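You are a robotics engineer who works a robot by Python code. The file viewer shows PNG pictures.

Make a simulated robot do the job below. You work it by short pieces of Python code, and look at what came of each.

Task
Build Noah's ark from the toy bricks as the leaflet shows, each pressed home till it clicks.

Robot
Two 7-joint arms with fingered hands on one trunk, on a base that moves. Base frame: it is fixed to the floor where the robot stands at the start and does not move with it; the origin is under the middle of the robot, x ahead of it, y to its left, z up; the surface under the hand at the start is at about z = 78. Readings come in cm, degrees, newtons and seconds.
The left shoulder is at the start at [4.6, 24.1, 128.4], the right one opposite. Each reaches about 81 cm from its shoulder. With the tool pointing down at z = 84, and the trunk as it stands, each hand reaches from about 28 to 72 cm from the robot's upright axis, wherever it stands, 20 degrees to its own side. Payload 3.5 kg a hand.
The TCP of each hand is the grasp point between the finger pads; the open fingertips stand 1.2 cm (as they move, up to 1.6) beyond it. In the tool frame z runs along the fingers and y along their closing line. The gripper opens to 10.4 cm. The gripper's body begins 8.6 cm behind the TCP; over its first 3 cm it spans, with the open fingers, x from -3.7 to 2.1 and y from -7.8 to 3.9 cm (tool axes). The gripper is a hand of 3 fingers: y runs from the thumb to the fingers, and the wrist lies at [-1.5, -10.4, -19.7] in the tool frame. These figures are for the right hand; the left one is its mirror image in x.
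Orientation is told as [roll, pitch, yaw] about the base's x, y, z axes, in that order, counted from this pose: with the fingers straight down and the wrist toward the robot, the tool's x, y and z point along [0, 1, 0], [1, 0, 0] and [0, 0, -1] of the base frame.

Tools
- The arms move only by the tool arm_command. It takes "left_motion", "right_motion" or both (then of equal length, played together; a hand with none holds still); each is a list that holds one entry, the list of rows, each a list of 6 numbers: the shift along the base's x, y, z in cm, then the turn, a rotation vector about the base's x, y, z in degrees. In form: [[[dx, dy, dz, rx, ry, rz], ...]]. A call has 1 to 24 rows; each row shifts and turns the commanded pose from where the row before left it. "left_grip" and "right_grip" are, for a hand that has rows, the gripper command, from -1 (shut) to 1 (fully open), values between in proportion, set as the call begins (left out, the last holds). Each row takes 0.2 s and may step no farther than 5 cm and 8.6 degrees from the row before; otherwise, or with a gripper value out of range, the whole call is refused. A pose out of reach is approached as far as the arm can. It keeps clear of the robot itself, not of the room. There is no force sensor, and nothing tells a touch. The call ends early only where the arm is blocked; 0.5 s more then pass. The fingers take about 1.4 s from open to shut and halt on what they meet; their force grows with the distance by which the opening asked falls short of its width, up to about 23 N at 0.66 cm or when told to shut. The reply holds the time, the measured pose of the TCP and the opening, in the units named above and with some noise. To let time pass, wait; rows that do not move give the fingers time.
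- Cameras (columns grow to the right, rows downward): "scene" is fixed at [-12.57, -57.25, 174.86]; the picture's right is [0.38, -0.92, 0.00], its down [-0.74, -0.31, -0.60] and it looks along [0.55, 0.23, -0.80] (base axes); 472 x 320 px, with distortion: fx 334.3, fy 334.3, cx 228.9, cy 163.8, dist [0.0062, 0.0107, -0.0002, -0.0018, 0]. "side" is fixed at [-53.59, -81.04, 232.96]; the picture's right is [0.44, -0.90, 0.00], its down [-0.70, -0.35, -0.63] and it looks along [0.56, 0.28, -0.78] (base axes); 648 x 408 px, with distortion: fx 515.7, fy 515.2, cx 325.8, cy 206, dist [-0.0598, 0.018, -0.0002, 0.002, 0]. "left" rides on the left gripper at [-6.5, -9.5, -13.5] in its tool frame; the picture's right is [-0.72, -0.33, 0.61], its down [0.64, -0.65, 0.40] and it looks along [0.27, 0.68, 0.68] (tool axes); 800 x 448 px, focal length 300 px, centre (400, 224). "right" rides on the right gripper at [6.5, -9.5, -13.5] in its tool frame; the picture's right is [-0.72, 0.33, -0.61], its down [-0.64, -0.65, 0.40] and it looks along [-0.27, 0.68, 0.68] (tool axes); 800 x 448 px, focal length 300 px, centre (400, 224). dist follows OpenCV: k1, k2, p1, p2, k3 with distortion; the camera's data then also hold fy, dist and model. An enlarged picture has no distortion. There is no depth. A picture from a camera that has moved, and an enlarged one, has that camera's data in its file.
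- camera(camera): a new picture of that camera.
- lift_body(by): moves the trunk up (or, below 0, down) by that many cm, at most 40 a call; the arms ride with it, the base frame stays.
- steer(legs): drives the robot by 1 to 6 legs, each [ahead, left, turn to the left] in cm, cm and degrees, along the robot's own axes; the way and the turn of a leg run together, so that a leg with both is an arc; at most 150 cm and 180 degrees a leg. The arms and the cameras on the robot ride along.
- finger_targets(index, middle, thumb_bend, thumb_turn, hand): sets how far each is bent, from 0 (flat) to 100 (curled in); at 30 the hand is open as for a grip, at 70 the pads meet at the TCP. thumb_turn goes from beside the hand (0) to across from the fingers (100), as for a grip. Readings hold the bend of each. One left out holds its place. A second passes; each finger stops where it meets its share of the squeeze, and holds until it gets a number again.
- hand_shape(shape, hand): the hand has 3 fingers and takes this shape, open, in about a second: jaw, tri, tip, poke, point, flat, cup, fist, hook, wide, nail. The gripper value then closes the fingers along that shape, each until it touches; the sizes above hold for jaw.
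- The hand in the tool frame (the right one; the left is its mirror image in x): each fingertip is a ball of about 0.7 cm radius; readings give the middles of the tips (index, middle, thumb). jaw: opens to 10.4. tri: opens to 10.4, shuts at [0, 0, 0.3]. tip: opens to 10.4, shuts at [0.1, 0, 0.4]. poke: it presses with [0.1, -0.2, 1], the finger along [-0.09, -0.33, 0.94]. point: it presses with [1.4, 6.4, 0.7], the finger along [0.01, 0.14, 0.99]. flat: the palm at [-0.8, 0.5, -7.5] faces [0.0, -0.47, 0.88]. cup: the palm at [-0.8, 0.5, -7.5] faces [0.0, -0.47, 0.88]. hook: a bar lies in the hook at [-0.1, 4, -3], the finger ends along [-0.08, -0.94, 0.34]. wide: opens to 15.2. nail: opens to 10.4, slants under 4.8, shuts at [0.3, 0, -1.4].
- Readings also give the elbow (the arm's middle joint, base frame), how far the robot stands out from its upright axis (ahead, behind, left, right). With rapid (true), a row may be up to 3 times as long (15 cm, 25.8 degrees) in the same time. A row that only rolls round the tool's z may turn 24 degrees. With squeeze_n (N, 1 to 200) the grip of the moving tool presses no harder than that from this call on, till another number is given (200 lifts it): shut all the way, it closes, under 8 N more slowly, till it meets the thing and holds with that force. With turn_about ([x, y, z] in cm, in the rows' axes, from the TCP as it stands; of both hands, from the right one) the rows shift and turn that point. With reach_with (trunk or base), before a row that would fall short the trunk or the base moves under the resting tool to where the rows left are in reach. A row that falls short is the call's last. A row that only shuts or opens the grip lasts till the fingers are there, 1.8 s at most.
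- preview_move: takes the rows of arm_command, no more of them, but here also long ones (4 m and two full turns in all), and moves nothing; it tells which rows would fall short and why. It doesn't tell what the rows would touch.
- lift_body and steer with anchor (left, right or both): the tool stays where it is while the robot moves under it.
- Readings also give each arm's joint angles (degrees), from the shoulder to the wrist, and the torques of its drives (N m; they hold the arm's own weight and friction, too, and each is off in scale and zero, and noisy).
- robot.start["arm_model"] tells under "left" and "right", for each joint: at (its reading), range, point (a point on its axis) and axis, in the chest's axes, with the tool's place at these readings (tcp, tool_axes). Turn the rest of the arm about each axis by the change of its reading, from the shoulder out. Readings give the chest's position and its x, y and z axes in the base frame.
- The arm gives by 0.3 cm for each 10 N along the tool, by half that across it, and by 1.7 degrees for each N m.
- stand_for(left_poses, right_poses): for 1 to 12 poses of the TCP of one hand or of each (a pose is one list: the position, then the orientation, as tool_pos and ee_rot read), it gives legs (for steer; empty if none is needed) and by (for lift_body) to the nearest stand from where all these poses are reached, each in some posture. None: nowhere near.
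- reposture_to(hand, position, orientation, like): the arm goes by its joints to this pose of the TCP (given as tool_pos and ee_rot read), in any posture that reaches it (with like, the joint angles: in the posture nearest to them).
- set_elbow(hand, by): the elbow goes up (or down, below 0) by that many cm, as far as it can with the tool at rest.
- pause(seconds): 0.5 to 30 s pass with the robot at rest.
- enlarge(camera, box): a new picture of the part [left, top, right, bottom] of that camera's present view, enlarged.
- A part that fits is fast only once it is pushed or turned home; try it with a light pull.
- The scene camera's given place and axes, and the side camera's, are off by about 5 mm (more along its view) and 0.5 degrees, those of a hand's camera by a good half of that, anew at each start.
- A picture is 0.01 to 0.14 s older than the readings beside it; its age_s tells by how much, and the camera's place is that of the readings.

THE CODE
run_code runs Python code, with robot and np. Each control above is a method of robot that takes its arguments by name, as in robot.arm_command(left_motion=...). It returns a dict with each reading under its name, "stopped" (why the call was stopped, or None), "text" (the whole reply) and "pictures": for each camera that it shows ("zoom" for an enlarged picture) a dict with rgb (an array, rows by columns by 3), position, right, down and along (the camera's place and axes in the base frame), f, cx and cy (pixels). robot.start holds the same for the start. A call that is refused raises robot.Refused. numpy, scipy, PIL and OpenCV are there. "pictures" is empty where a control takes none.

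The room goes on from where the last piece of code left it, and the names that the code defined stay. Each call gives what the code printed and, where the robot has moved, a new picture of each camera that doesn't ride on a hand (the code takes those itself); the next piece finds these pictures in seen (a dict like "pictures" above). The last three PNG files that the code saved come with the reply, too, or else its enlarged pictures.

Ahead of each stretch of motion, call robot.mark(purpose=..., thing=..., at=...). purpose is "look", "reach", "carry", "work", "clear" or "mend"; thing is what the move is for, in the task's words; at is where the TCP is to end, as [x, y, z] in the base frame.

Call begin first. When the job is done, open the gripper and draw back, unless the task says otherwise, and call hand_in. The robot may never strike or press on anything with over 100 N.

Request:
begin()

```text
The code runs in /workdir/runs/start0.
clock: 0.0
left_tool_pos: [40.49, 6.55, 102.2]
left_ee_rot: [0.0, 0.0, 0.1]
left_opening: 10.36
left_shape: jaw
left_bend: [30.0, 30.0, 30.0, 97.0]
left_fingertips: [[-0.58, 5.77, 0.31], [1.13, 5.9, 0.42], [0.03, -5.95, 0.2]]
left_joint angles: [24.5, -2.0, -35.7, 127.8, -12.4, -114.7, 28.9]
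left_joint torques: [6.79, -3.32, 0.19, 3.16, -0.25, 0.42, -0.04]
left_elbow: [17.31, 20.95, 100.61]
right_tool_pos: [36.56, -33.62, 102.57]
right_ee_rot: [0.0, 0.0, 0.0]
right_opening: 10.34
right_shape: jaw
right_bend: [30.0, 30.0, 30.0, 97.0]
right_fingertips: [[0.61, 5.76, 0.33], [-1.06, 5.9, 0.38], [-0.03, -5.95, 0.24]]
right_joint angles: [-4.6, 50.7, 12.6, 140.8, 43.1, -88.6, 30.8]
right_joint torques: [4.7, 7.68, 4.22, 3.36, -0.2, 0.49, -0.01]
right_elbow: [4.12, -47.69, 109.31]
trunk travel left (down, up): [-37.9, 37.5]
robot x, y, heading: [-0.06, 0.15, -0.0]
stands out: [48.1, 24.0, 30.2, 55.5]
chest position: [2.65, -0.01, 128.41]
chest axes: [[0.9973, 0.0, -0.0729], [0.0, 1.0, 0.0], [0.0729, 0.0, 0.9973]]
at 0 s; pictures: scene, side
```

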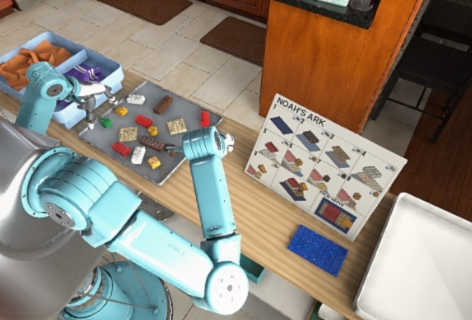

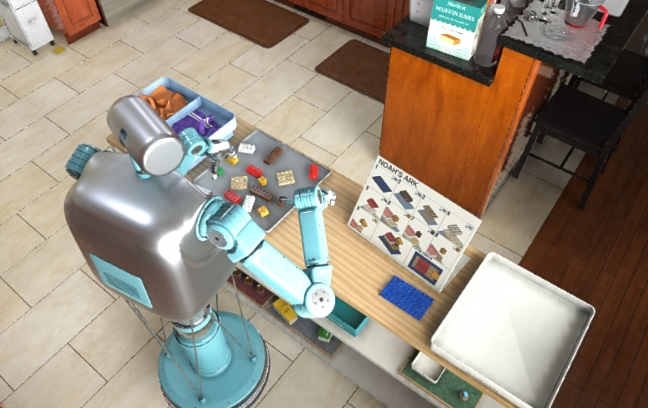

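```python
import numpy as np, cv2
from PIL import Image
def save(p,name):
    Image.fromarray(np.asarray(p['rgb'] if isinstance(p,dict) else p).astype(np.uint8)).save(name)
r=robot.enlarge(camera='scene',box=[240,85,415,245]); print(r['text']); p=r['pictures']['zoom']; print(p['rgb'].shape,{k:v for k,v in p.items() if k!='rgb'}); save(p,'a.png')
r=robot.enlarge(camera='side',box=[340,150,490,300]); p=r['pictures']['zoom']; print(p['rgb'].shape); save(p,'b.png')
r=robot.enlarge(camera='scene',box=[80,75,230,190]); p=r['pictures']['zoom']; print(p['rgb'].shape); save(p,'c.png')
print(robot.start.keys())
```

```text
1.99 times; it has an f, cx and cy of its own
(319, 472, 3) {'position': array([-12.57, -57.25, 174.86]), 'right': array([ 0.3847, -0.923 ,  0.    ]), 'down': array([-0.7404, -0.3086, -0.5971]), 'along': array([ 0.5511,  0.2297, -0.8022]), 'f': 666.5, 'cx': 39.3, 'cy': 156.9, 'age_s': 0.094}
(411, 648, 3)
(319, 472, 3)
dict_keys(['stopped', 'text', 'clock', 'left_tool_pos', 'left_ee_rot', 'left_opening', 'left_shape', 'left_bend', 'left_fingertips', 'left_joint angles', 'left_joint torques', 'left_elbow', 'right_tool_pos', 'right_ee_rot', 'right_opening', 'right_shape', 'right_bend', 'right_fingertips', 'right_joint angles', 'right_joint torques', 'right_elbow', 'trunk travel left (down, up)', 'robot x, y, heading', 'stands out', 'chest position', 'chest axes', 'pictures', 'arm_model'])
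at 0 s; pictures: a.png, b.png, c.png
```

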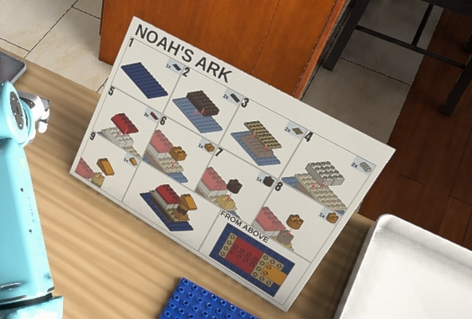

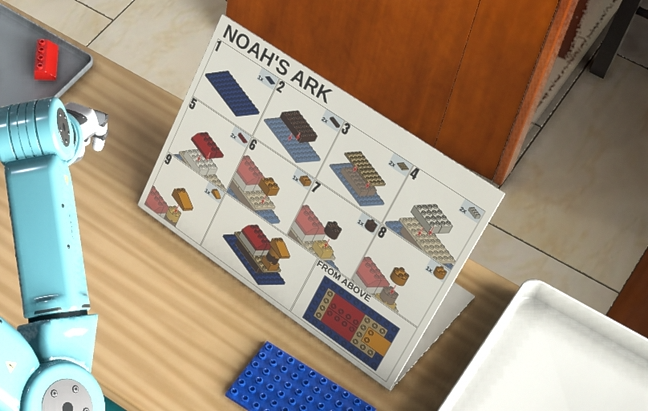

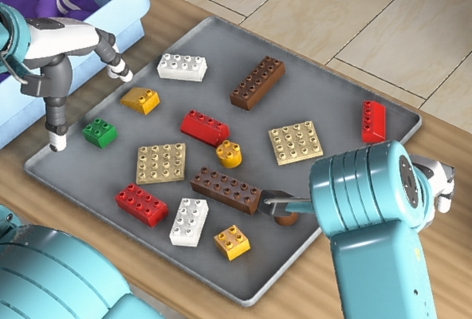

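```python
def zoom(cam,box,name=None):
    r=robot.enlarge(camera=cam,box=[float(b) for b in box]); p=r['pictures']['zoom']
    if name: save(p,name)
    return p
def cam(c,name=None):
    r=robot.camera(camera=c); p=r['pictures'][c]
    if name: save(p,name)
    return p
pl=cam('left','l.png'); pr=cam('right','r.png')
for p in (pl,pr): print({k:v for k,v in p.items() if k!='rgb'})
z=zoom('side',[365,165,445,215],'b.png')
```

```text
{'position': array([ 3.0980e+01, -1.0000e-02,  1.1572e+02]), 'right': array([-0.3255, -0.7186, -0.6145]), 'down': array([-0.6526,  0.641 , -0.404 ]), 'along': array([ 0.6842,  0.2696, -0.6776]), 'f': 300.3, 'cx': 400.0, 'cy': 224.0, 'age_s': 0.044}
{'position': array([ 27.08, -27.19, 116.1 ]), 'right': array([ 0.3255, -0.7185,  0.6146]), 'down': array([-0.6538, -0.6406, -0.4026]), 'along': array([ 0.6831, -0.2708, -0.6783]), 'f': 300.3, 'cx': 400.0, 'cy': 224.0, 'age_s': 0.022}
at 0 s; pictures: l.png, r.png, b.png
```

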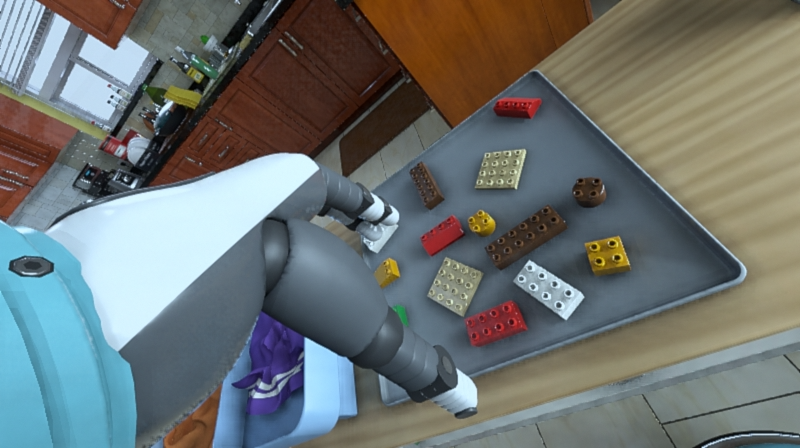

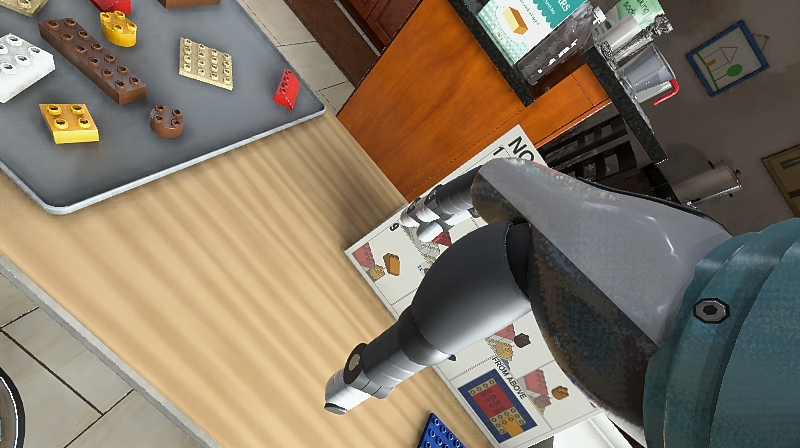

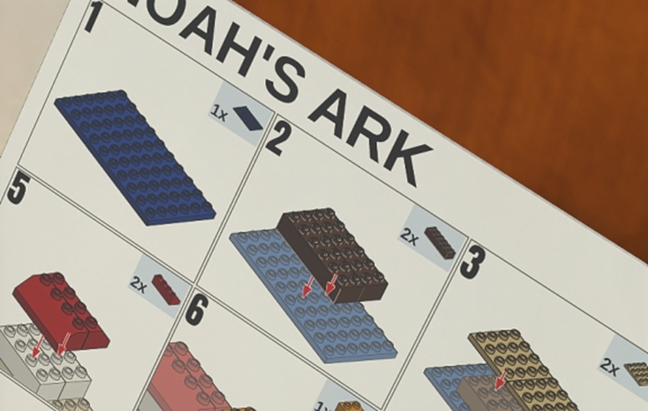

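```python
def proj(p,X):
    X=np.atleast_2d(np.asarray(X,float))-np.array(p['position'])
    x=X@np.array(p['right']);y=X@np.array(p['down']);z=X@np.array(p['along'])
    return np.stack([p['cx']+p['f']*x/z,p['cy']+p['f']*y/z],1)
def ray(p,u,v):
    d=np.array(p['along'])+np.array(p['right'])*(u-p['cx'])/p['f']+np.array(p['down'])*(v-p['cy'])/p['f']
    return np.array(p['position'],float),d/np.linalg.norm(d)
def onz(p,u,v,z):
    o,d=ray(p,u,v); return o+d*(z-o[2])/d[2]
def tri(obs):
    A=np.zeros((3,3));b=np.zeros(3)
    for p,u,v in obs:
        o,d=ray(p,u,v);M=np.eye(3)-np.outer(d,d);A+=M;b+=M@o
    X=np.linalg.solve(A,b)
    res=[np.linalg.norm(np.cross(X-ray(p,u,v)[0],ray(p,u,v)[1])) for p,u,v in obs]
    return X,np.round(res,2)
def mosaic(camn,box,zf=6):
    W,H={'side':(648,408),'scene':(472,320),'left':(800,448),'right':(800,448)}[camn]
    tw,th=W/zf,H/zf
    xs=np.arange(box[0],box[2]-tw*0.2,tw*0.85); ys=np.arange(box[1],box[3]-th*0.2,th*0.85)
    tiles=[zoom(camn,[x,y,x+tw,y+th]) for x in xs for y in ys]
    return tiles
def render(tiles,O,U,V,w,h,ppc):
    # image of plane O+ u*U + v*V (cm)
    uu,vv=np.meshgrid((np.arange(int(w*ppc))+.5)/ppc,(np.arange(int(h*ppc))+.5)/ppc)
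    X=np.array(O)[None,:]+uu.reshape(-1,1)*np.array(U)[None,:]+vv.reshape(-1,1)*np.array(V)[None,:]
    acc=np.zeros(uu.shape+(3,));ws=np.zeros(uu.shape)
    for t in tiles:
        q=proj(t,X).reshape(uu.shape+(2,)).astype(np.float32)
        hh,ww=t['rgb'].shape[:2]
        im=cv2.remap(np.asarray(t['rgb']).astype(np.uint8),q[...,0]-.5,q[...,1]-.5,cv2.INTER_CUBIC)
        wt=np.clip(np.minimum(np.minimum(q[...,0],ww-q[...,0]),np.minimum(q[...,1],hh-q[...,1]))-2,0,20)
        acc+=im*wt[...,None];ws+=wt
    return (acc/np.maximum(ws,1e-6)[...,None]).astype(np.uint8)
ps=zoom('scene',[240,85,415,245]); pd=zoom('side',[340,150,490,300])
cs=[(134,16),(395,148),(286,313),(68,171)]; cd=[(223,14),(503,192),(391,390),(138,205)]
C=[]
for a,b in zip(cs,cd):
    X,res=tri([(ps,*a),(pd,*b)]);print(X,res);C.append(X)
C=np.array(C)
T_side=mosaic('side',[345,152,490,295]); T_scene=mosaic('scene',[240,88,415,245])
print(len(T_side),len(T_scene))
```

```text
[ 72.78971249 -39.2520182   98.81341899] [0.46 0.46]
[ 58.11939244 -81.23975163 101.27661591] [0.23 0.23]
[ 43.8620135  -77.2266622   72.96927449] [0.16 0.16]
[ 70.90283378 -29.55033008  51.7998674 ] [0.09 0.09]
6 12
at 0 s; pictures: 025_zoom.png, 026_zoom.png, 027_zoom.png
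```

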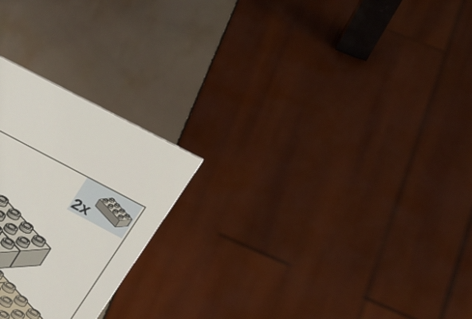

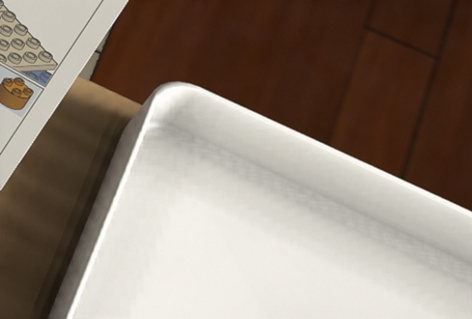

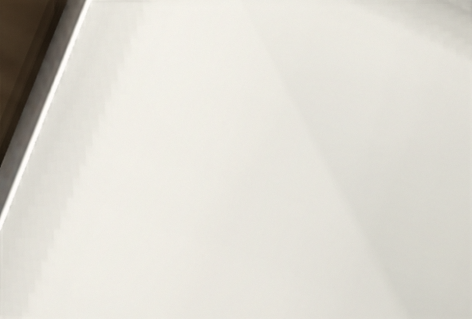

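```python
from scipy.optimize import least_squares
def fitleaf(p,c):
    B0=onz(p,*c[3],78.3);B1=onz(p,*c[2],78.3);U=(B1-B0)/np.linalg.norm(B1-B0)
    def f(x):
        return np.r_[proj(p,B0+x)[0]-c[0],proj(p,B1+x)[0]-c[1],x@U*5]
    s=least_squares(f,[8,0,20.]);print(B0,B1,s.x,s.fun)
    h=np.linalg.norm(s.x)
    return B0+s.x,U,-s.x/h,np.linalg.norm(B1-B0),h
L1=fitleaf(pd,cd);L2=fitleaf(ps,cs)
im1=render(T_side,*L1,40);im2=render(T_scene,*L2,40)
print(im1.shape)
save(im1,'leaf1.png');save(im2,'leaf2.png')
```

```text
[ 52.78343753 -37.08184456  78.3       ] [ 40.7936632  -77.38650949  78.3       ] [14.80015114 -4.07577349 25.62866094] [-0.93085622 -0.02529972  1.49904693  0.50355045 -1.56691075]
[ 52.84389441 -35.51342581  78.3       ] [ 40.7389582  -76.13243496  78.3       ] [15.46478979 -4.42495162 25.07875452] [ 0.56539249 -0.9934672  -0.01999321  1.14449791 -0.88041257]
(1194, 1682, 3)
at 0 s; pictures: leaf1.png, leaf2.png
```

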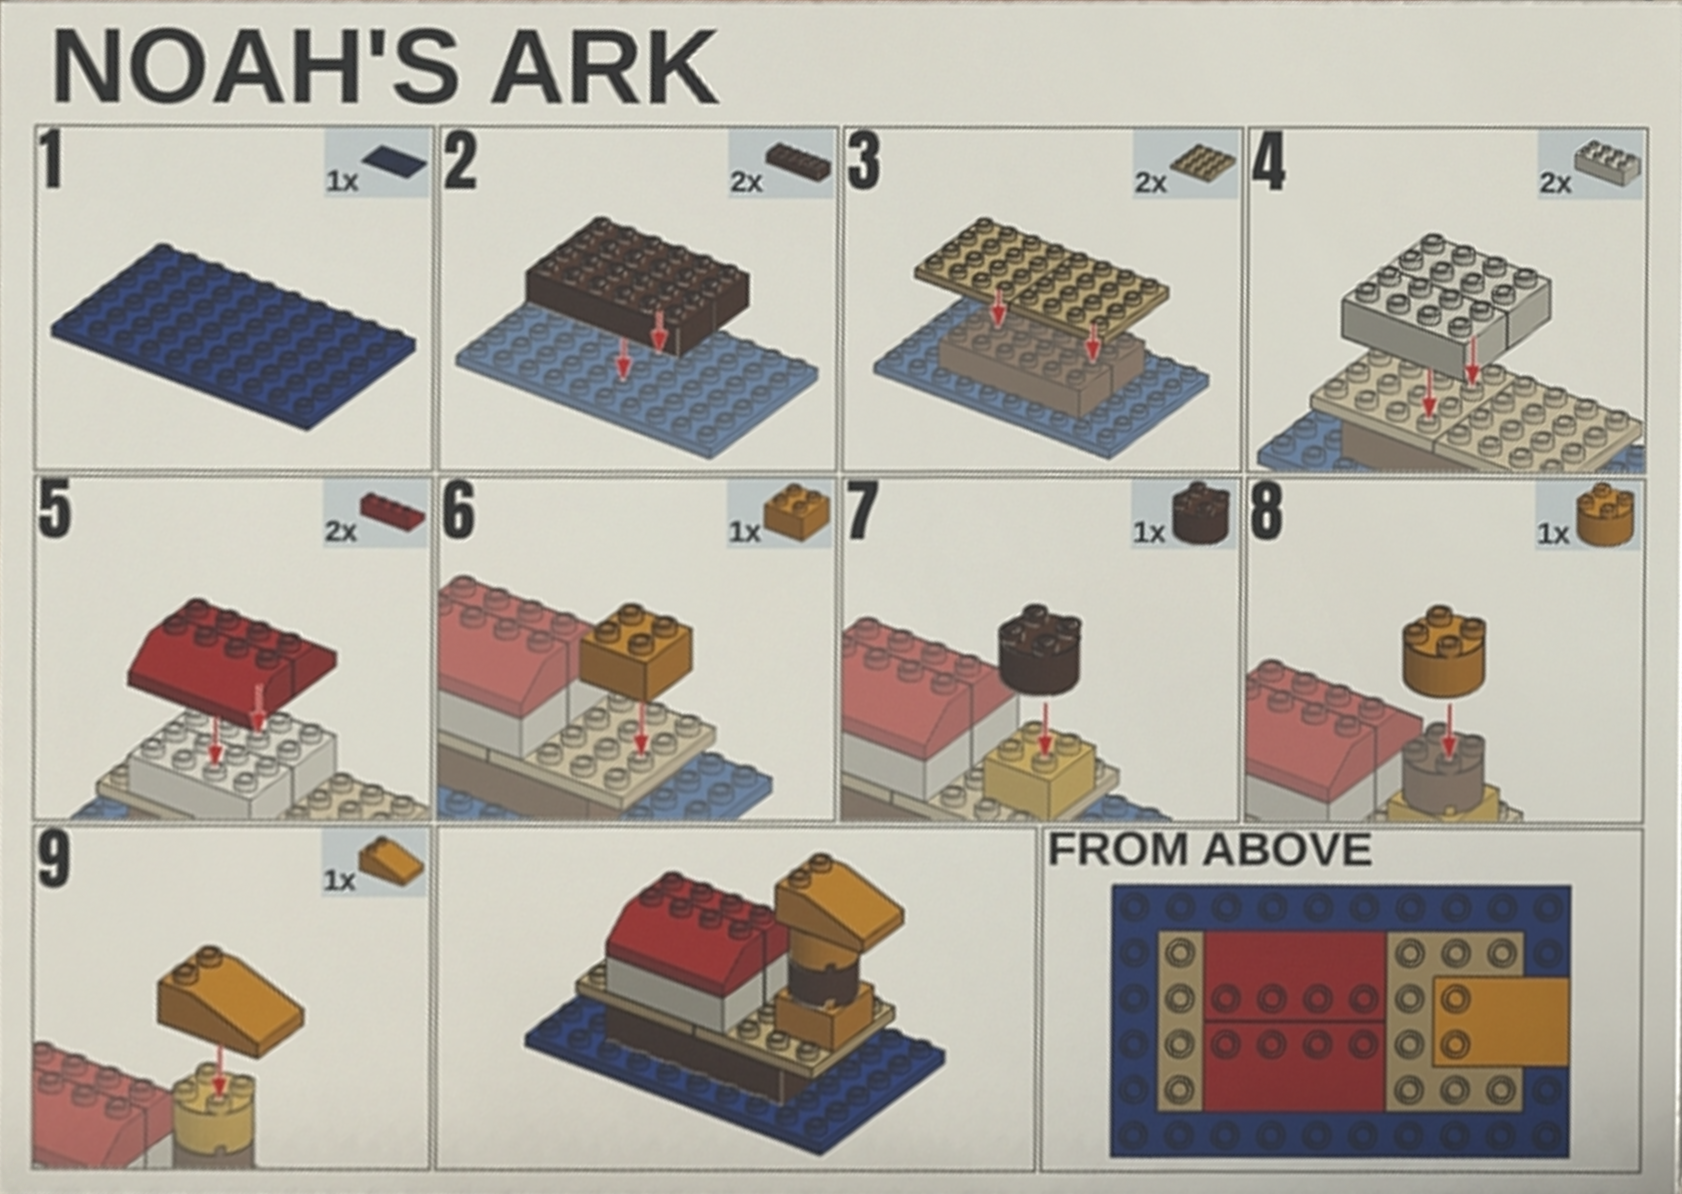

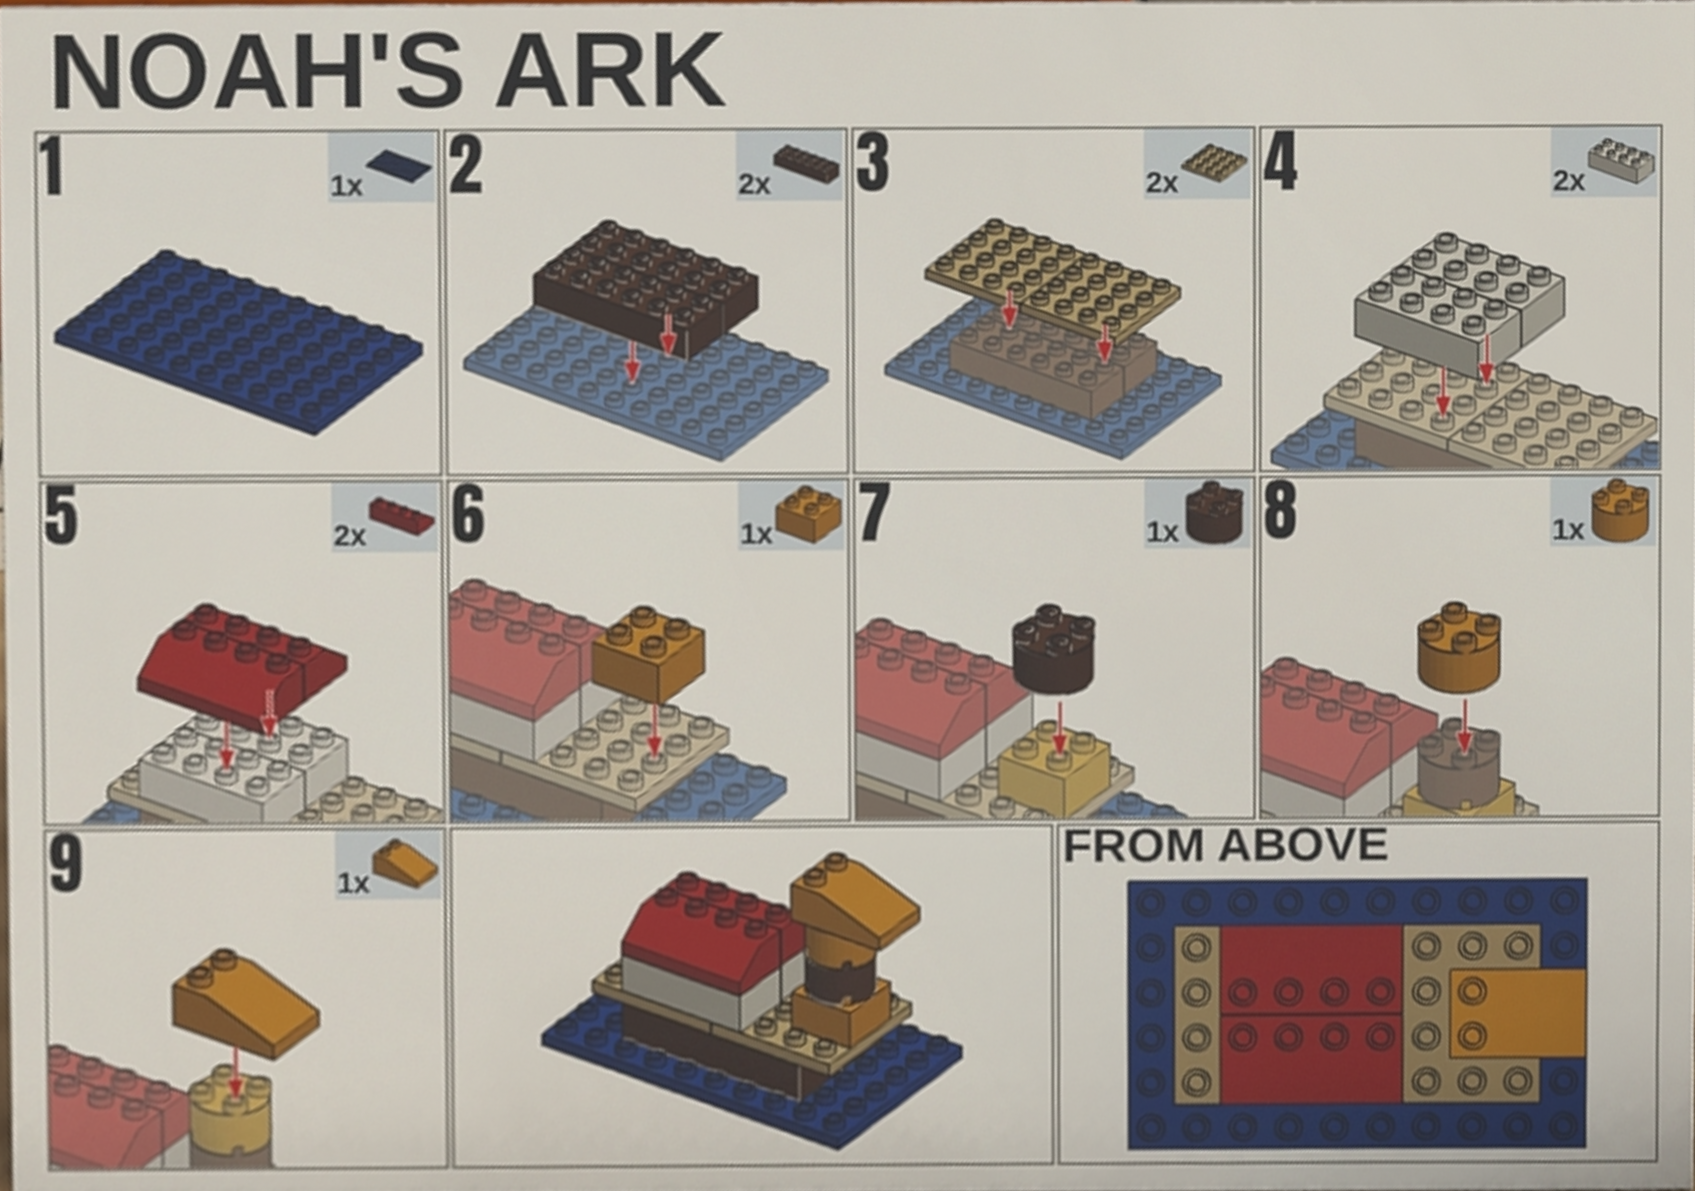

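```python
O,U,V,w,h=L2
a=render(T_scene,O+U*11+V*3,U,V,20.5,9,80);save(a,'a.png')
a=render(T_scene,O+U*11+V*12,U,V,15.5,17.5,70);save(a,'b.png')
T_tray=mosaic('scene',[75,75,232,192])
a=render(T_tray,[75,25,79.5],[0,-1,0],[-1,0,0],55,50,25);save(a,'c.png')
```

```text
at 0 s; pictures: a.png, b.png, c.png
```

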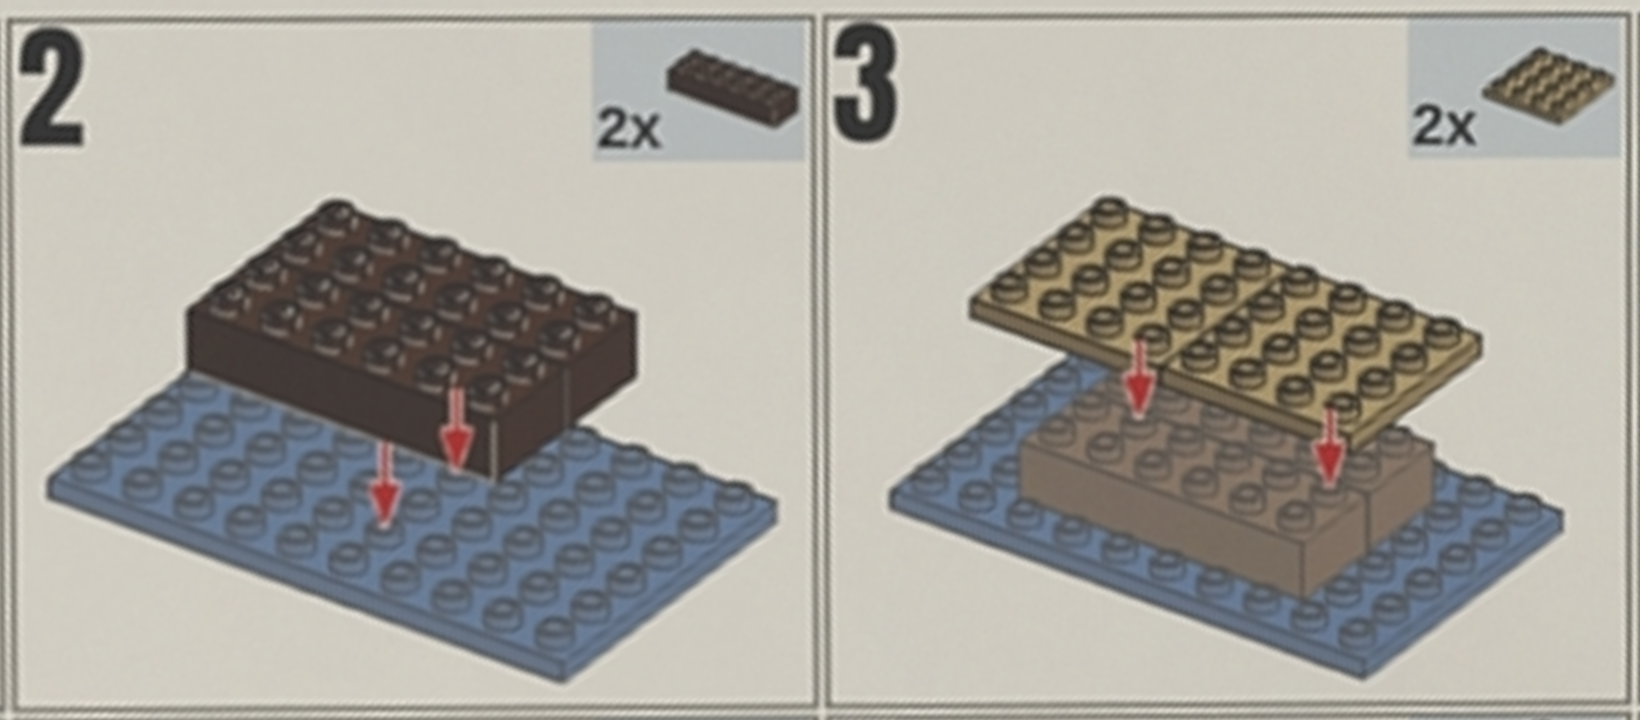

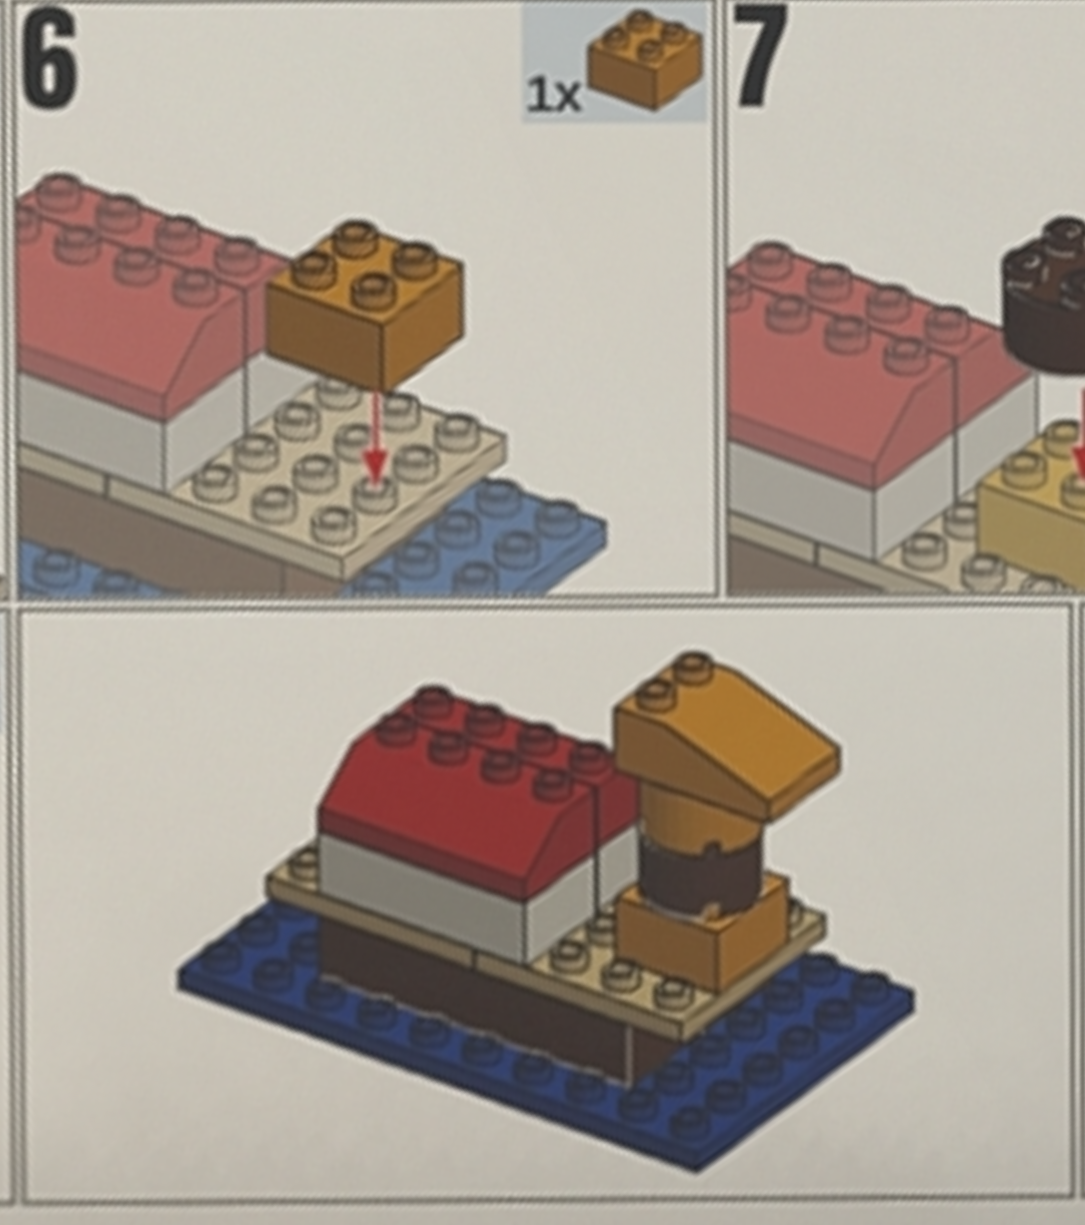

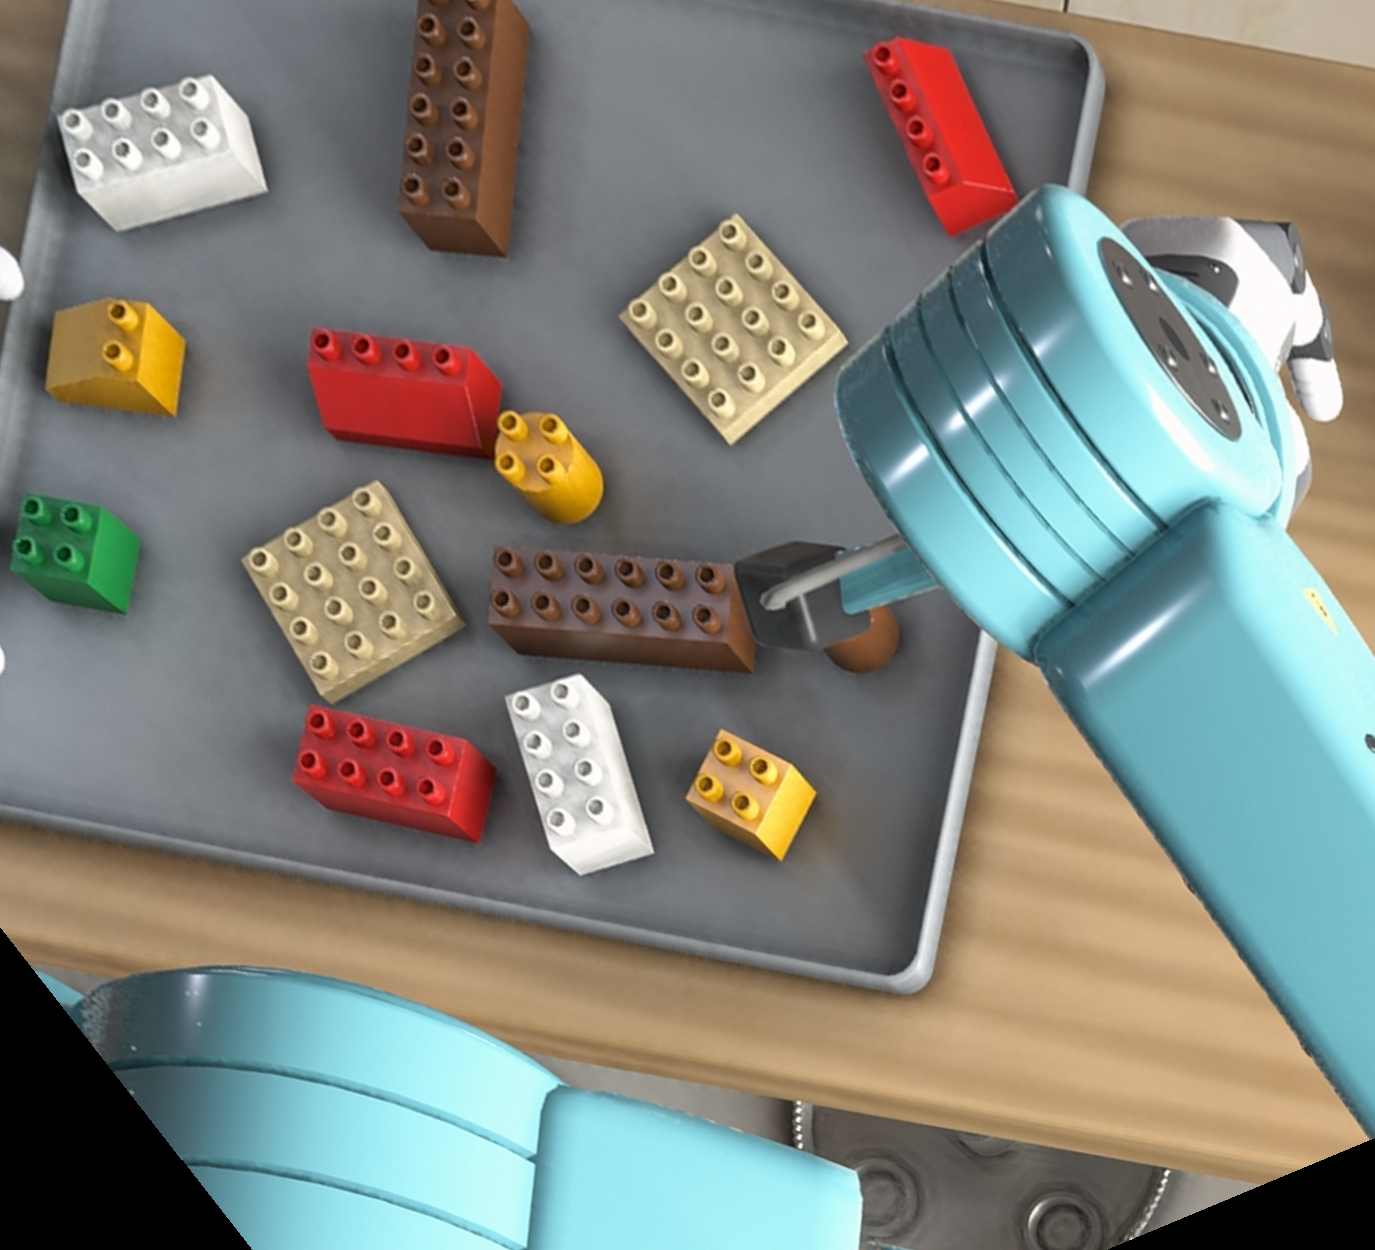

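```python
T_all=mosaic('side',[100,60,600,400],zf=3)
a=render(T_all,[100,70,78],[0,-1,0],[-1,0,0],190,120,8)
for x in range(-20,101,10):
    cv2.line(a,(0,(100-x)*8),(12,(100-x)*8),(255,255,0),1);cv2.putText(a,str(x),(14,(100-x)*8+4),0,0.45,(255,255,0),1)
for y in range(-120,71,10):
    cv2.line(a,((70-y)*8,0),((70-y)*8,12),(255,255,0),1);cv2.putText(a,str(y),((70-y)*8-12,26),0,0.45,(255,255,0),1)
save(a,'a.png')
zp=zoom('scene',[279,224,358,277],'b.png')
zp2=zoom('side',[352,263,460,331],'c.png')
import pprint; pprint.pprint(robot.start['arm_model'],width=200)
```

```text
Traceback (most recent call last):
  File "code6", line 2, in <module>
    T_all=mosaic('side',[100,60,600,400],zf=3)
  File "code3", line 22, in mosaic
    tiles=[zoom(camn,[x,y,x+tw,y+th]) for x in xs for y in ys]
           ~~~~^^^^^^^^^^^^^^^^^^^^^^
  File "code2", line 3, in zoom
    r=robot.enlarge(camera=cam,box=[float(b) for b in box]); p=r['pictures']['zoom']
Refused: 427.2 is not a number from 0 to 408
at 0 s; pictures: 037_zoom.png, 038_zoom.png
```

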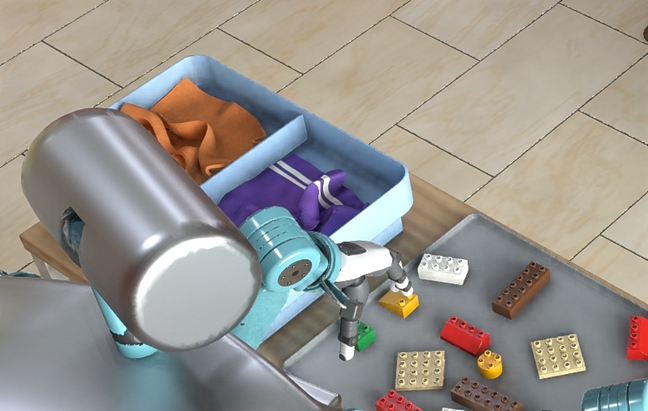

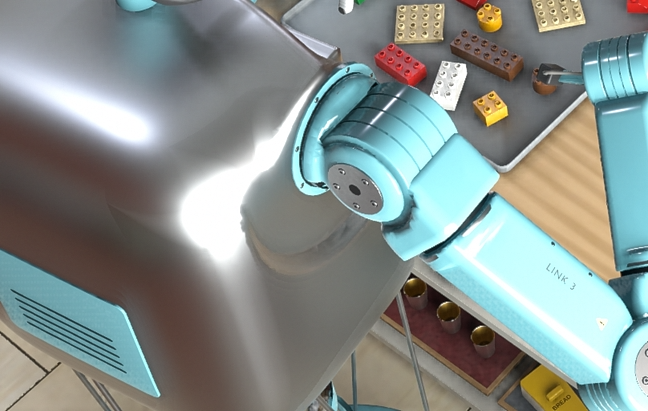

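```python
SZ={'side':(648,408),'scene':(472,320),'left':(800,448),'right':(800,448)}
def zoom(camn,box,name=None):
    W,H=SZ[camn];b=np.array(box,float)
    b[[0,2]]-=min(0,b[0]);b[[1,3]]-=min(0,b[1]);b[[0,2]]-=max(0,b[2]-W);b[[1,3]]-=max(0,b[3]-H)
    b=np.clip(b,0,[W,H,W,H])
    r=robot.enlarge(camera=camn,box=[float(x) for x in b]); p=r['pictures']['zoom']; p['cam']=camn
    if name: save(p,name)
    return p
T_all=mosaic('side',[100,60,600,400],zf=3)
a=render(T_all,[100,70,78],[0,-1,0],[-1,0,0],190,120,8)
for x in range(-20,101,10):
    cv2.line(a,(0,(100-x)*8),(12,(100-x)*8),(255,255,0),1);cv2.putText(a,str(x),(14,(100-x)*8+4),0,0.45,(255,255,0),1)
for y in range(-120,71,10):
    cv2.line(a,((70-y)*8,0),((70-y)*8,12),(255,255,0),1);cv2.putText(a,str(y),((70-y)*8-12,26),0,0.45,(255,255,0),1)
save(a,'a.png')
zp=zoom('scene',[279,224,358,277],'b.png')
zp2=zoom('side',[352,263,460,331],'c.png')
import pprint; pprint.pprint(robot.start['arm_model'],width=200)
```

```text
{'left': {'at': [24.46, -2.0, -35.75, 127.82, -12.43, -114.7, 28.95],
          'axis': [[0.0, -1.0, 0.0], [0.9103, 0.0, 0.4141], [-0.4138, 0.0349, 0.9097], [-0.5435, -0.8111, -0.2161], [-0.3232, 0.4398, -0.8379], [-0.364, -0.8751, -0.3189], [-0.6586, -0.0003, 0.7525]],
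          'point': [[2.0, 17.35, 0.0], [2.0, 24.05, 0.0], [5.74, 23.74, -8.23], [16.58, 21.32, -26.42], [21.68, 16.3, -20.39], [27.8, 7.97, -4.53], [31.42, 7.97, -8.67]],
          'range': [[-66.0, 170.0], [-23.0, 147.0], [-147.0, 147.0], [2.0, 144.0], [-164.0, 164.0], [-115.0, 115.0], [-172.0, 172.0]],
          'slides': [False, False, False, False, False, False, False],
          'tcp': [39.66, 6.47, -23.44],
          'tool_axes': [[-0.0003, 1.0, 0.0002], [0.9973, 0.0002, 0.0731], [0.0731, 0.0002, -0.9973]]},
 'right': {'at': [-4.6, 50.67, 12.64, 140.83, 43.11, -88.61, 30.77],
           'axis': [[0.0, -1.0, 0.0], [-0.9968, 0.0, 0.0803], [-0.0509, -0.7735, -0.6317], [-0.1575, -0.6184, 0.7699], [0.6623, 0.5121, 0.5469], [0.3855, -0.8588, 0.3373], [0.6584, -0.0001, -0.7527]],
           'point': [[2.0, -17.35, 0.0], [2.0, -24.05, 0.0], [1.54, -31.05, -5.72], [3.3, -47.78, -18.79], [11.3, -44.93, -14.87], [23.84, -35.23, -4.51], [27.46, -35.23, -8.65]],
           'range': [[-66.0, 170.0], [-23.0, 147.0], [-147.0, 147.0], [2.0, 144.0], [-164.0, 164.0], [-115.0, 115.0], [-172.0, 172.0]],
           'slides': [False, False, False, False, False, False, False],
           'tcp': [35.69, -33.73, -23.43],
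           'tool_axes': [[-0.0005, 1.0, -0.0006], [0.9973, 0.0006, 0.0728], [0.0728, -0.0005, -0.9973]]}}
at 0 s; pictures: a.png, b.png, c.png
```

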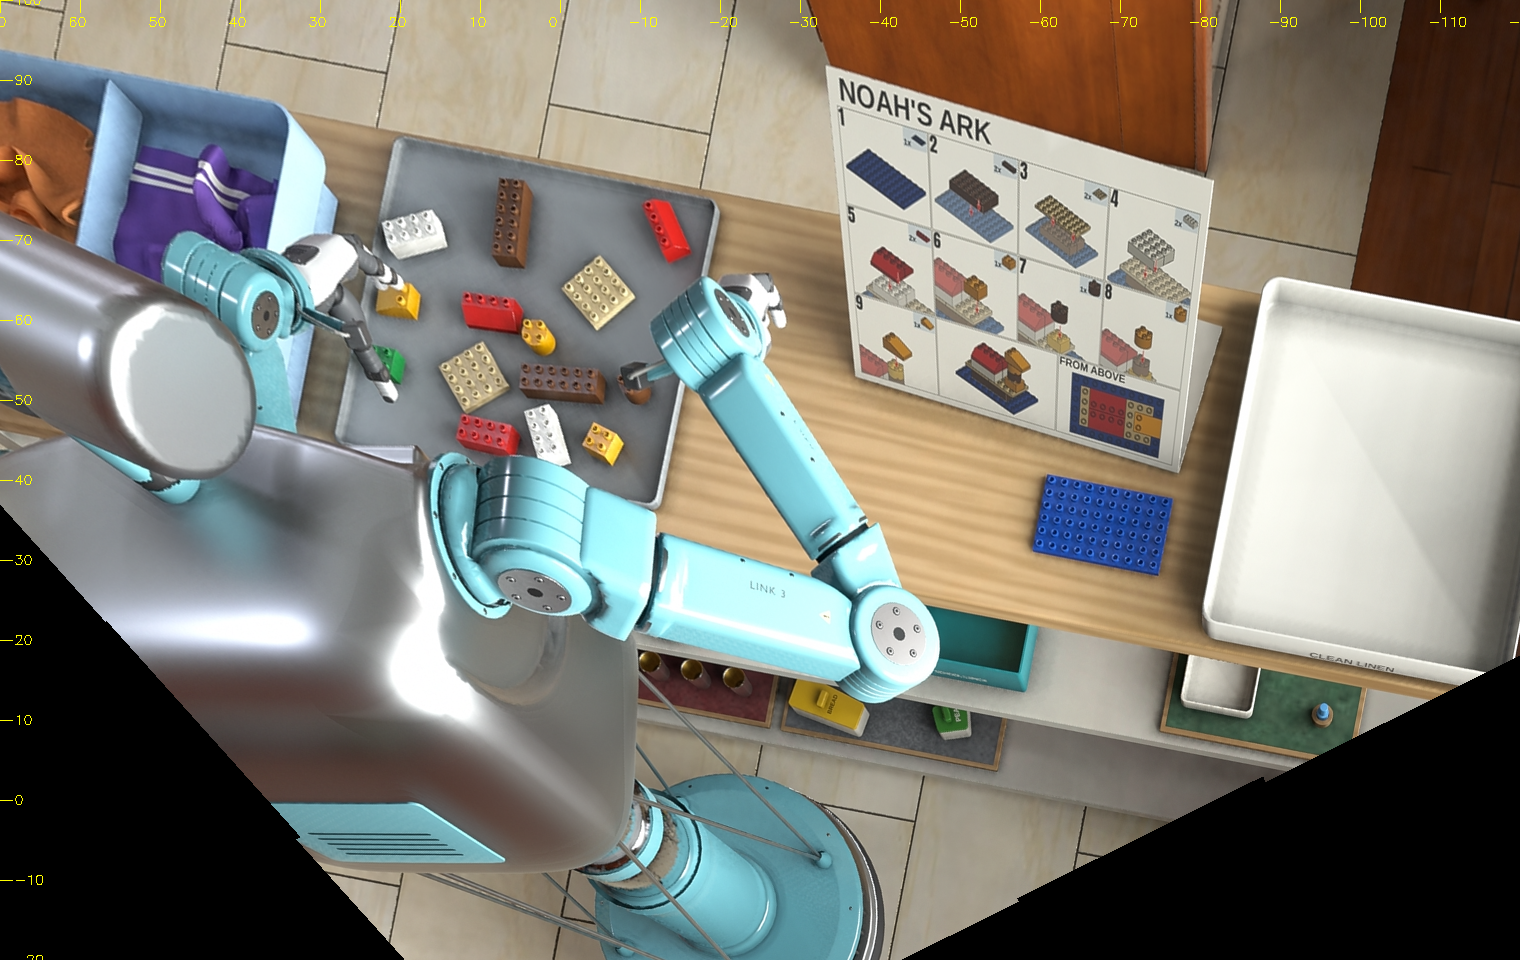

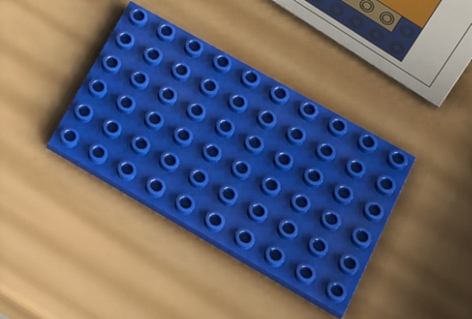

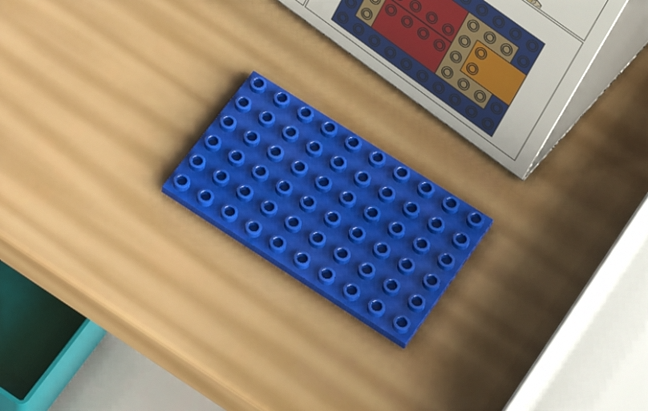

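```python
z1=zoom('left',[500,235,650,325],'a.png')
z2=zoom('right',[0,10,200,150],'b.png')
z3=zoom('left',[400,245,540,325],'c.png')
for z in (z1,z2,z3): print({k:v for k,v in z.items() if k!='rgb'})
```

```text
{'position': array([ 3.0980e+01, -1.0000e-02,  1.1572e+02]), 'right': array([-0.3255, -0.7186, -0.6145]), 'down': array([-0.6526,  0.641 , -0.404 ]), 'along': array([ 0.6842,  0.2696, -0.6776]), 'f': 1494.6, 'cx': -471.1, 'cy': -54.8, 'age_s': 0.044, 'cam': 'left'}
{'position': array([ 27.08, -27.19, 116.1 ]), 'right': array([ 0.3255, -0.7185,  0.6146]), 'down': array([-0.6538, -0.6406, -0.4026]), 'along': array([ 0.6831, -0.2708, -0.6783]), 'f': 960.8, 'cx': 1280.0, 'cy': 684.8, 'age_s': 0.022, 'cam': 'right'}
{'position': array([ 3.0980e+01, -1.0000e-02,  1.1572e+02]), 'right': array([-0.3255, -0.7186, -0.6145]), 'down': array([-0.6526,  0.641 , -0.404 ]), 'along': array([ 0.6842,  0.2696, -0.6776]), 'f': 1681.4, 'cx': 8.0, 'cy': -117.6, 'age_s': 0.044, 'cam': 'left'}
at 0 s; pictures: a.png, b.png, c.png
```

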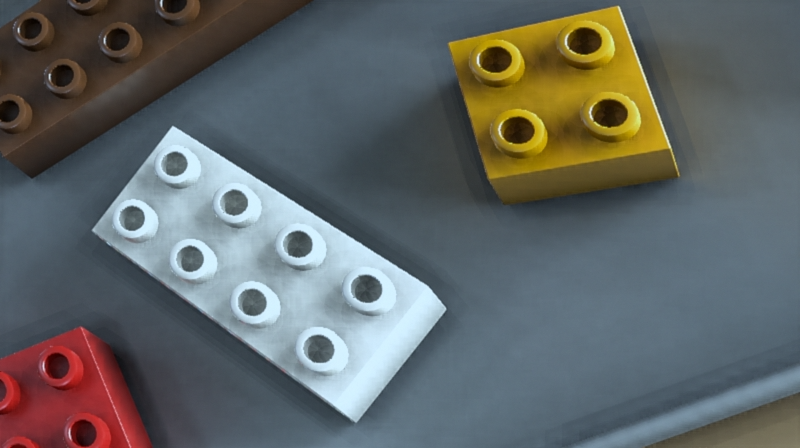

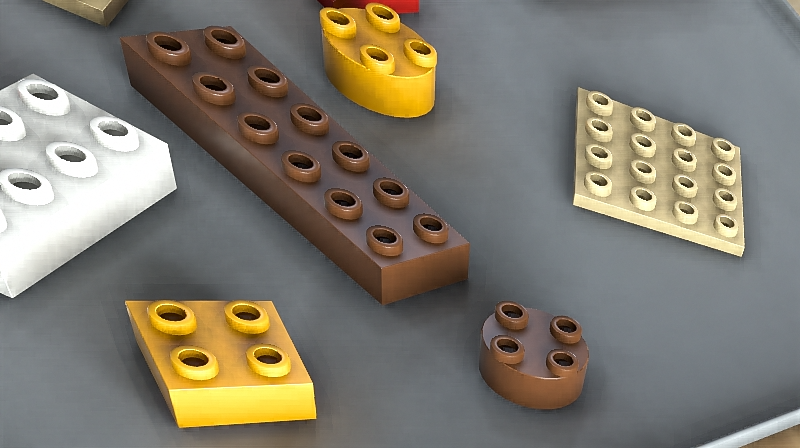

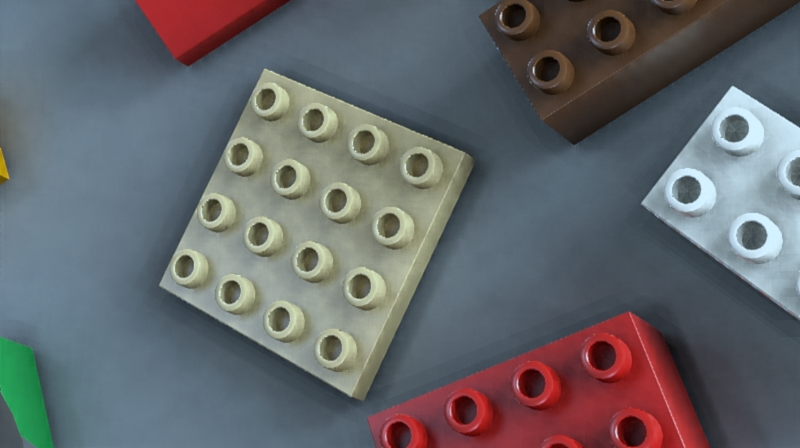

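```python
A=[(494,62),(584,43),(610,113),(517,131),(449,43),(619,6),(673,148),(489,180),(679,177)]
B=[(247,314),(269,357),(194,359),(170,314),(272,301),(313,383),(168,389),(124,301),(180,428)]
for a,b in zip(A,B):
    X,res=tri([(z1,*a),(z2,*b)]);print(np.round(X,2),res)
print()
for a in [(138,15),(399,158),(336,290),(68,134)]: print(np.round(onz(zp,*a,79.1),2))
for a in [(258,82),(475,217),(401,321),(181,181)]: print(np.round(onz(zp2,*a,79.1),2))
```

```text
[44.6  -4.64 80.43] [0.11 0.11]
[43.85 -6.09 80.49] [0.12 0.12]
[42.4  -5.4  80.57] [0.11 0.11]
[43.12 -3.93 80.53] [0.09 0.09]
[45.61 -4.33 80.13] [0.11 0.11]
[44.17 -7.14 80.18] [0.11 0.11]
[41.32 -5.74 80.27] [0.12 0.12]
[42.77 -2.89 80.13] [0.11 0.11]
[41.37 -5.71 78.24] [0.12 0.12]

[ 39.5  -60.42  79.1 ]
[ 36.9  -74.57  79.1 ]
[ 29.06 -73.05  79.1 ]
[ 31.74 -58.89  79.1 ]
[ 39.49 -61.55  79.1 ]
[ 36.75 -75.65  79.1 ]
[ 28.89 -74.13  79.1 ]
[ 31.54 -60.04  79.1 ]
at 0 s; pictures: none, as the robot has not moved
```

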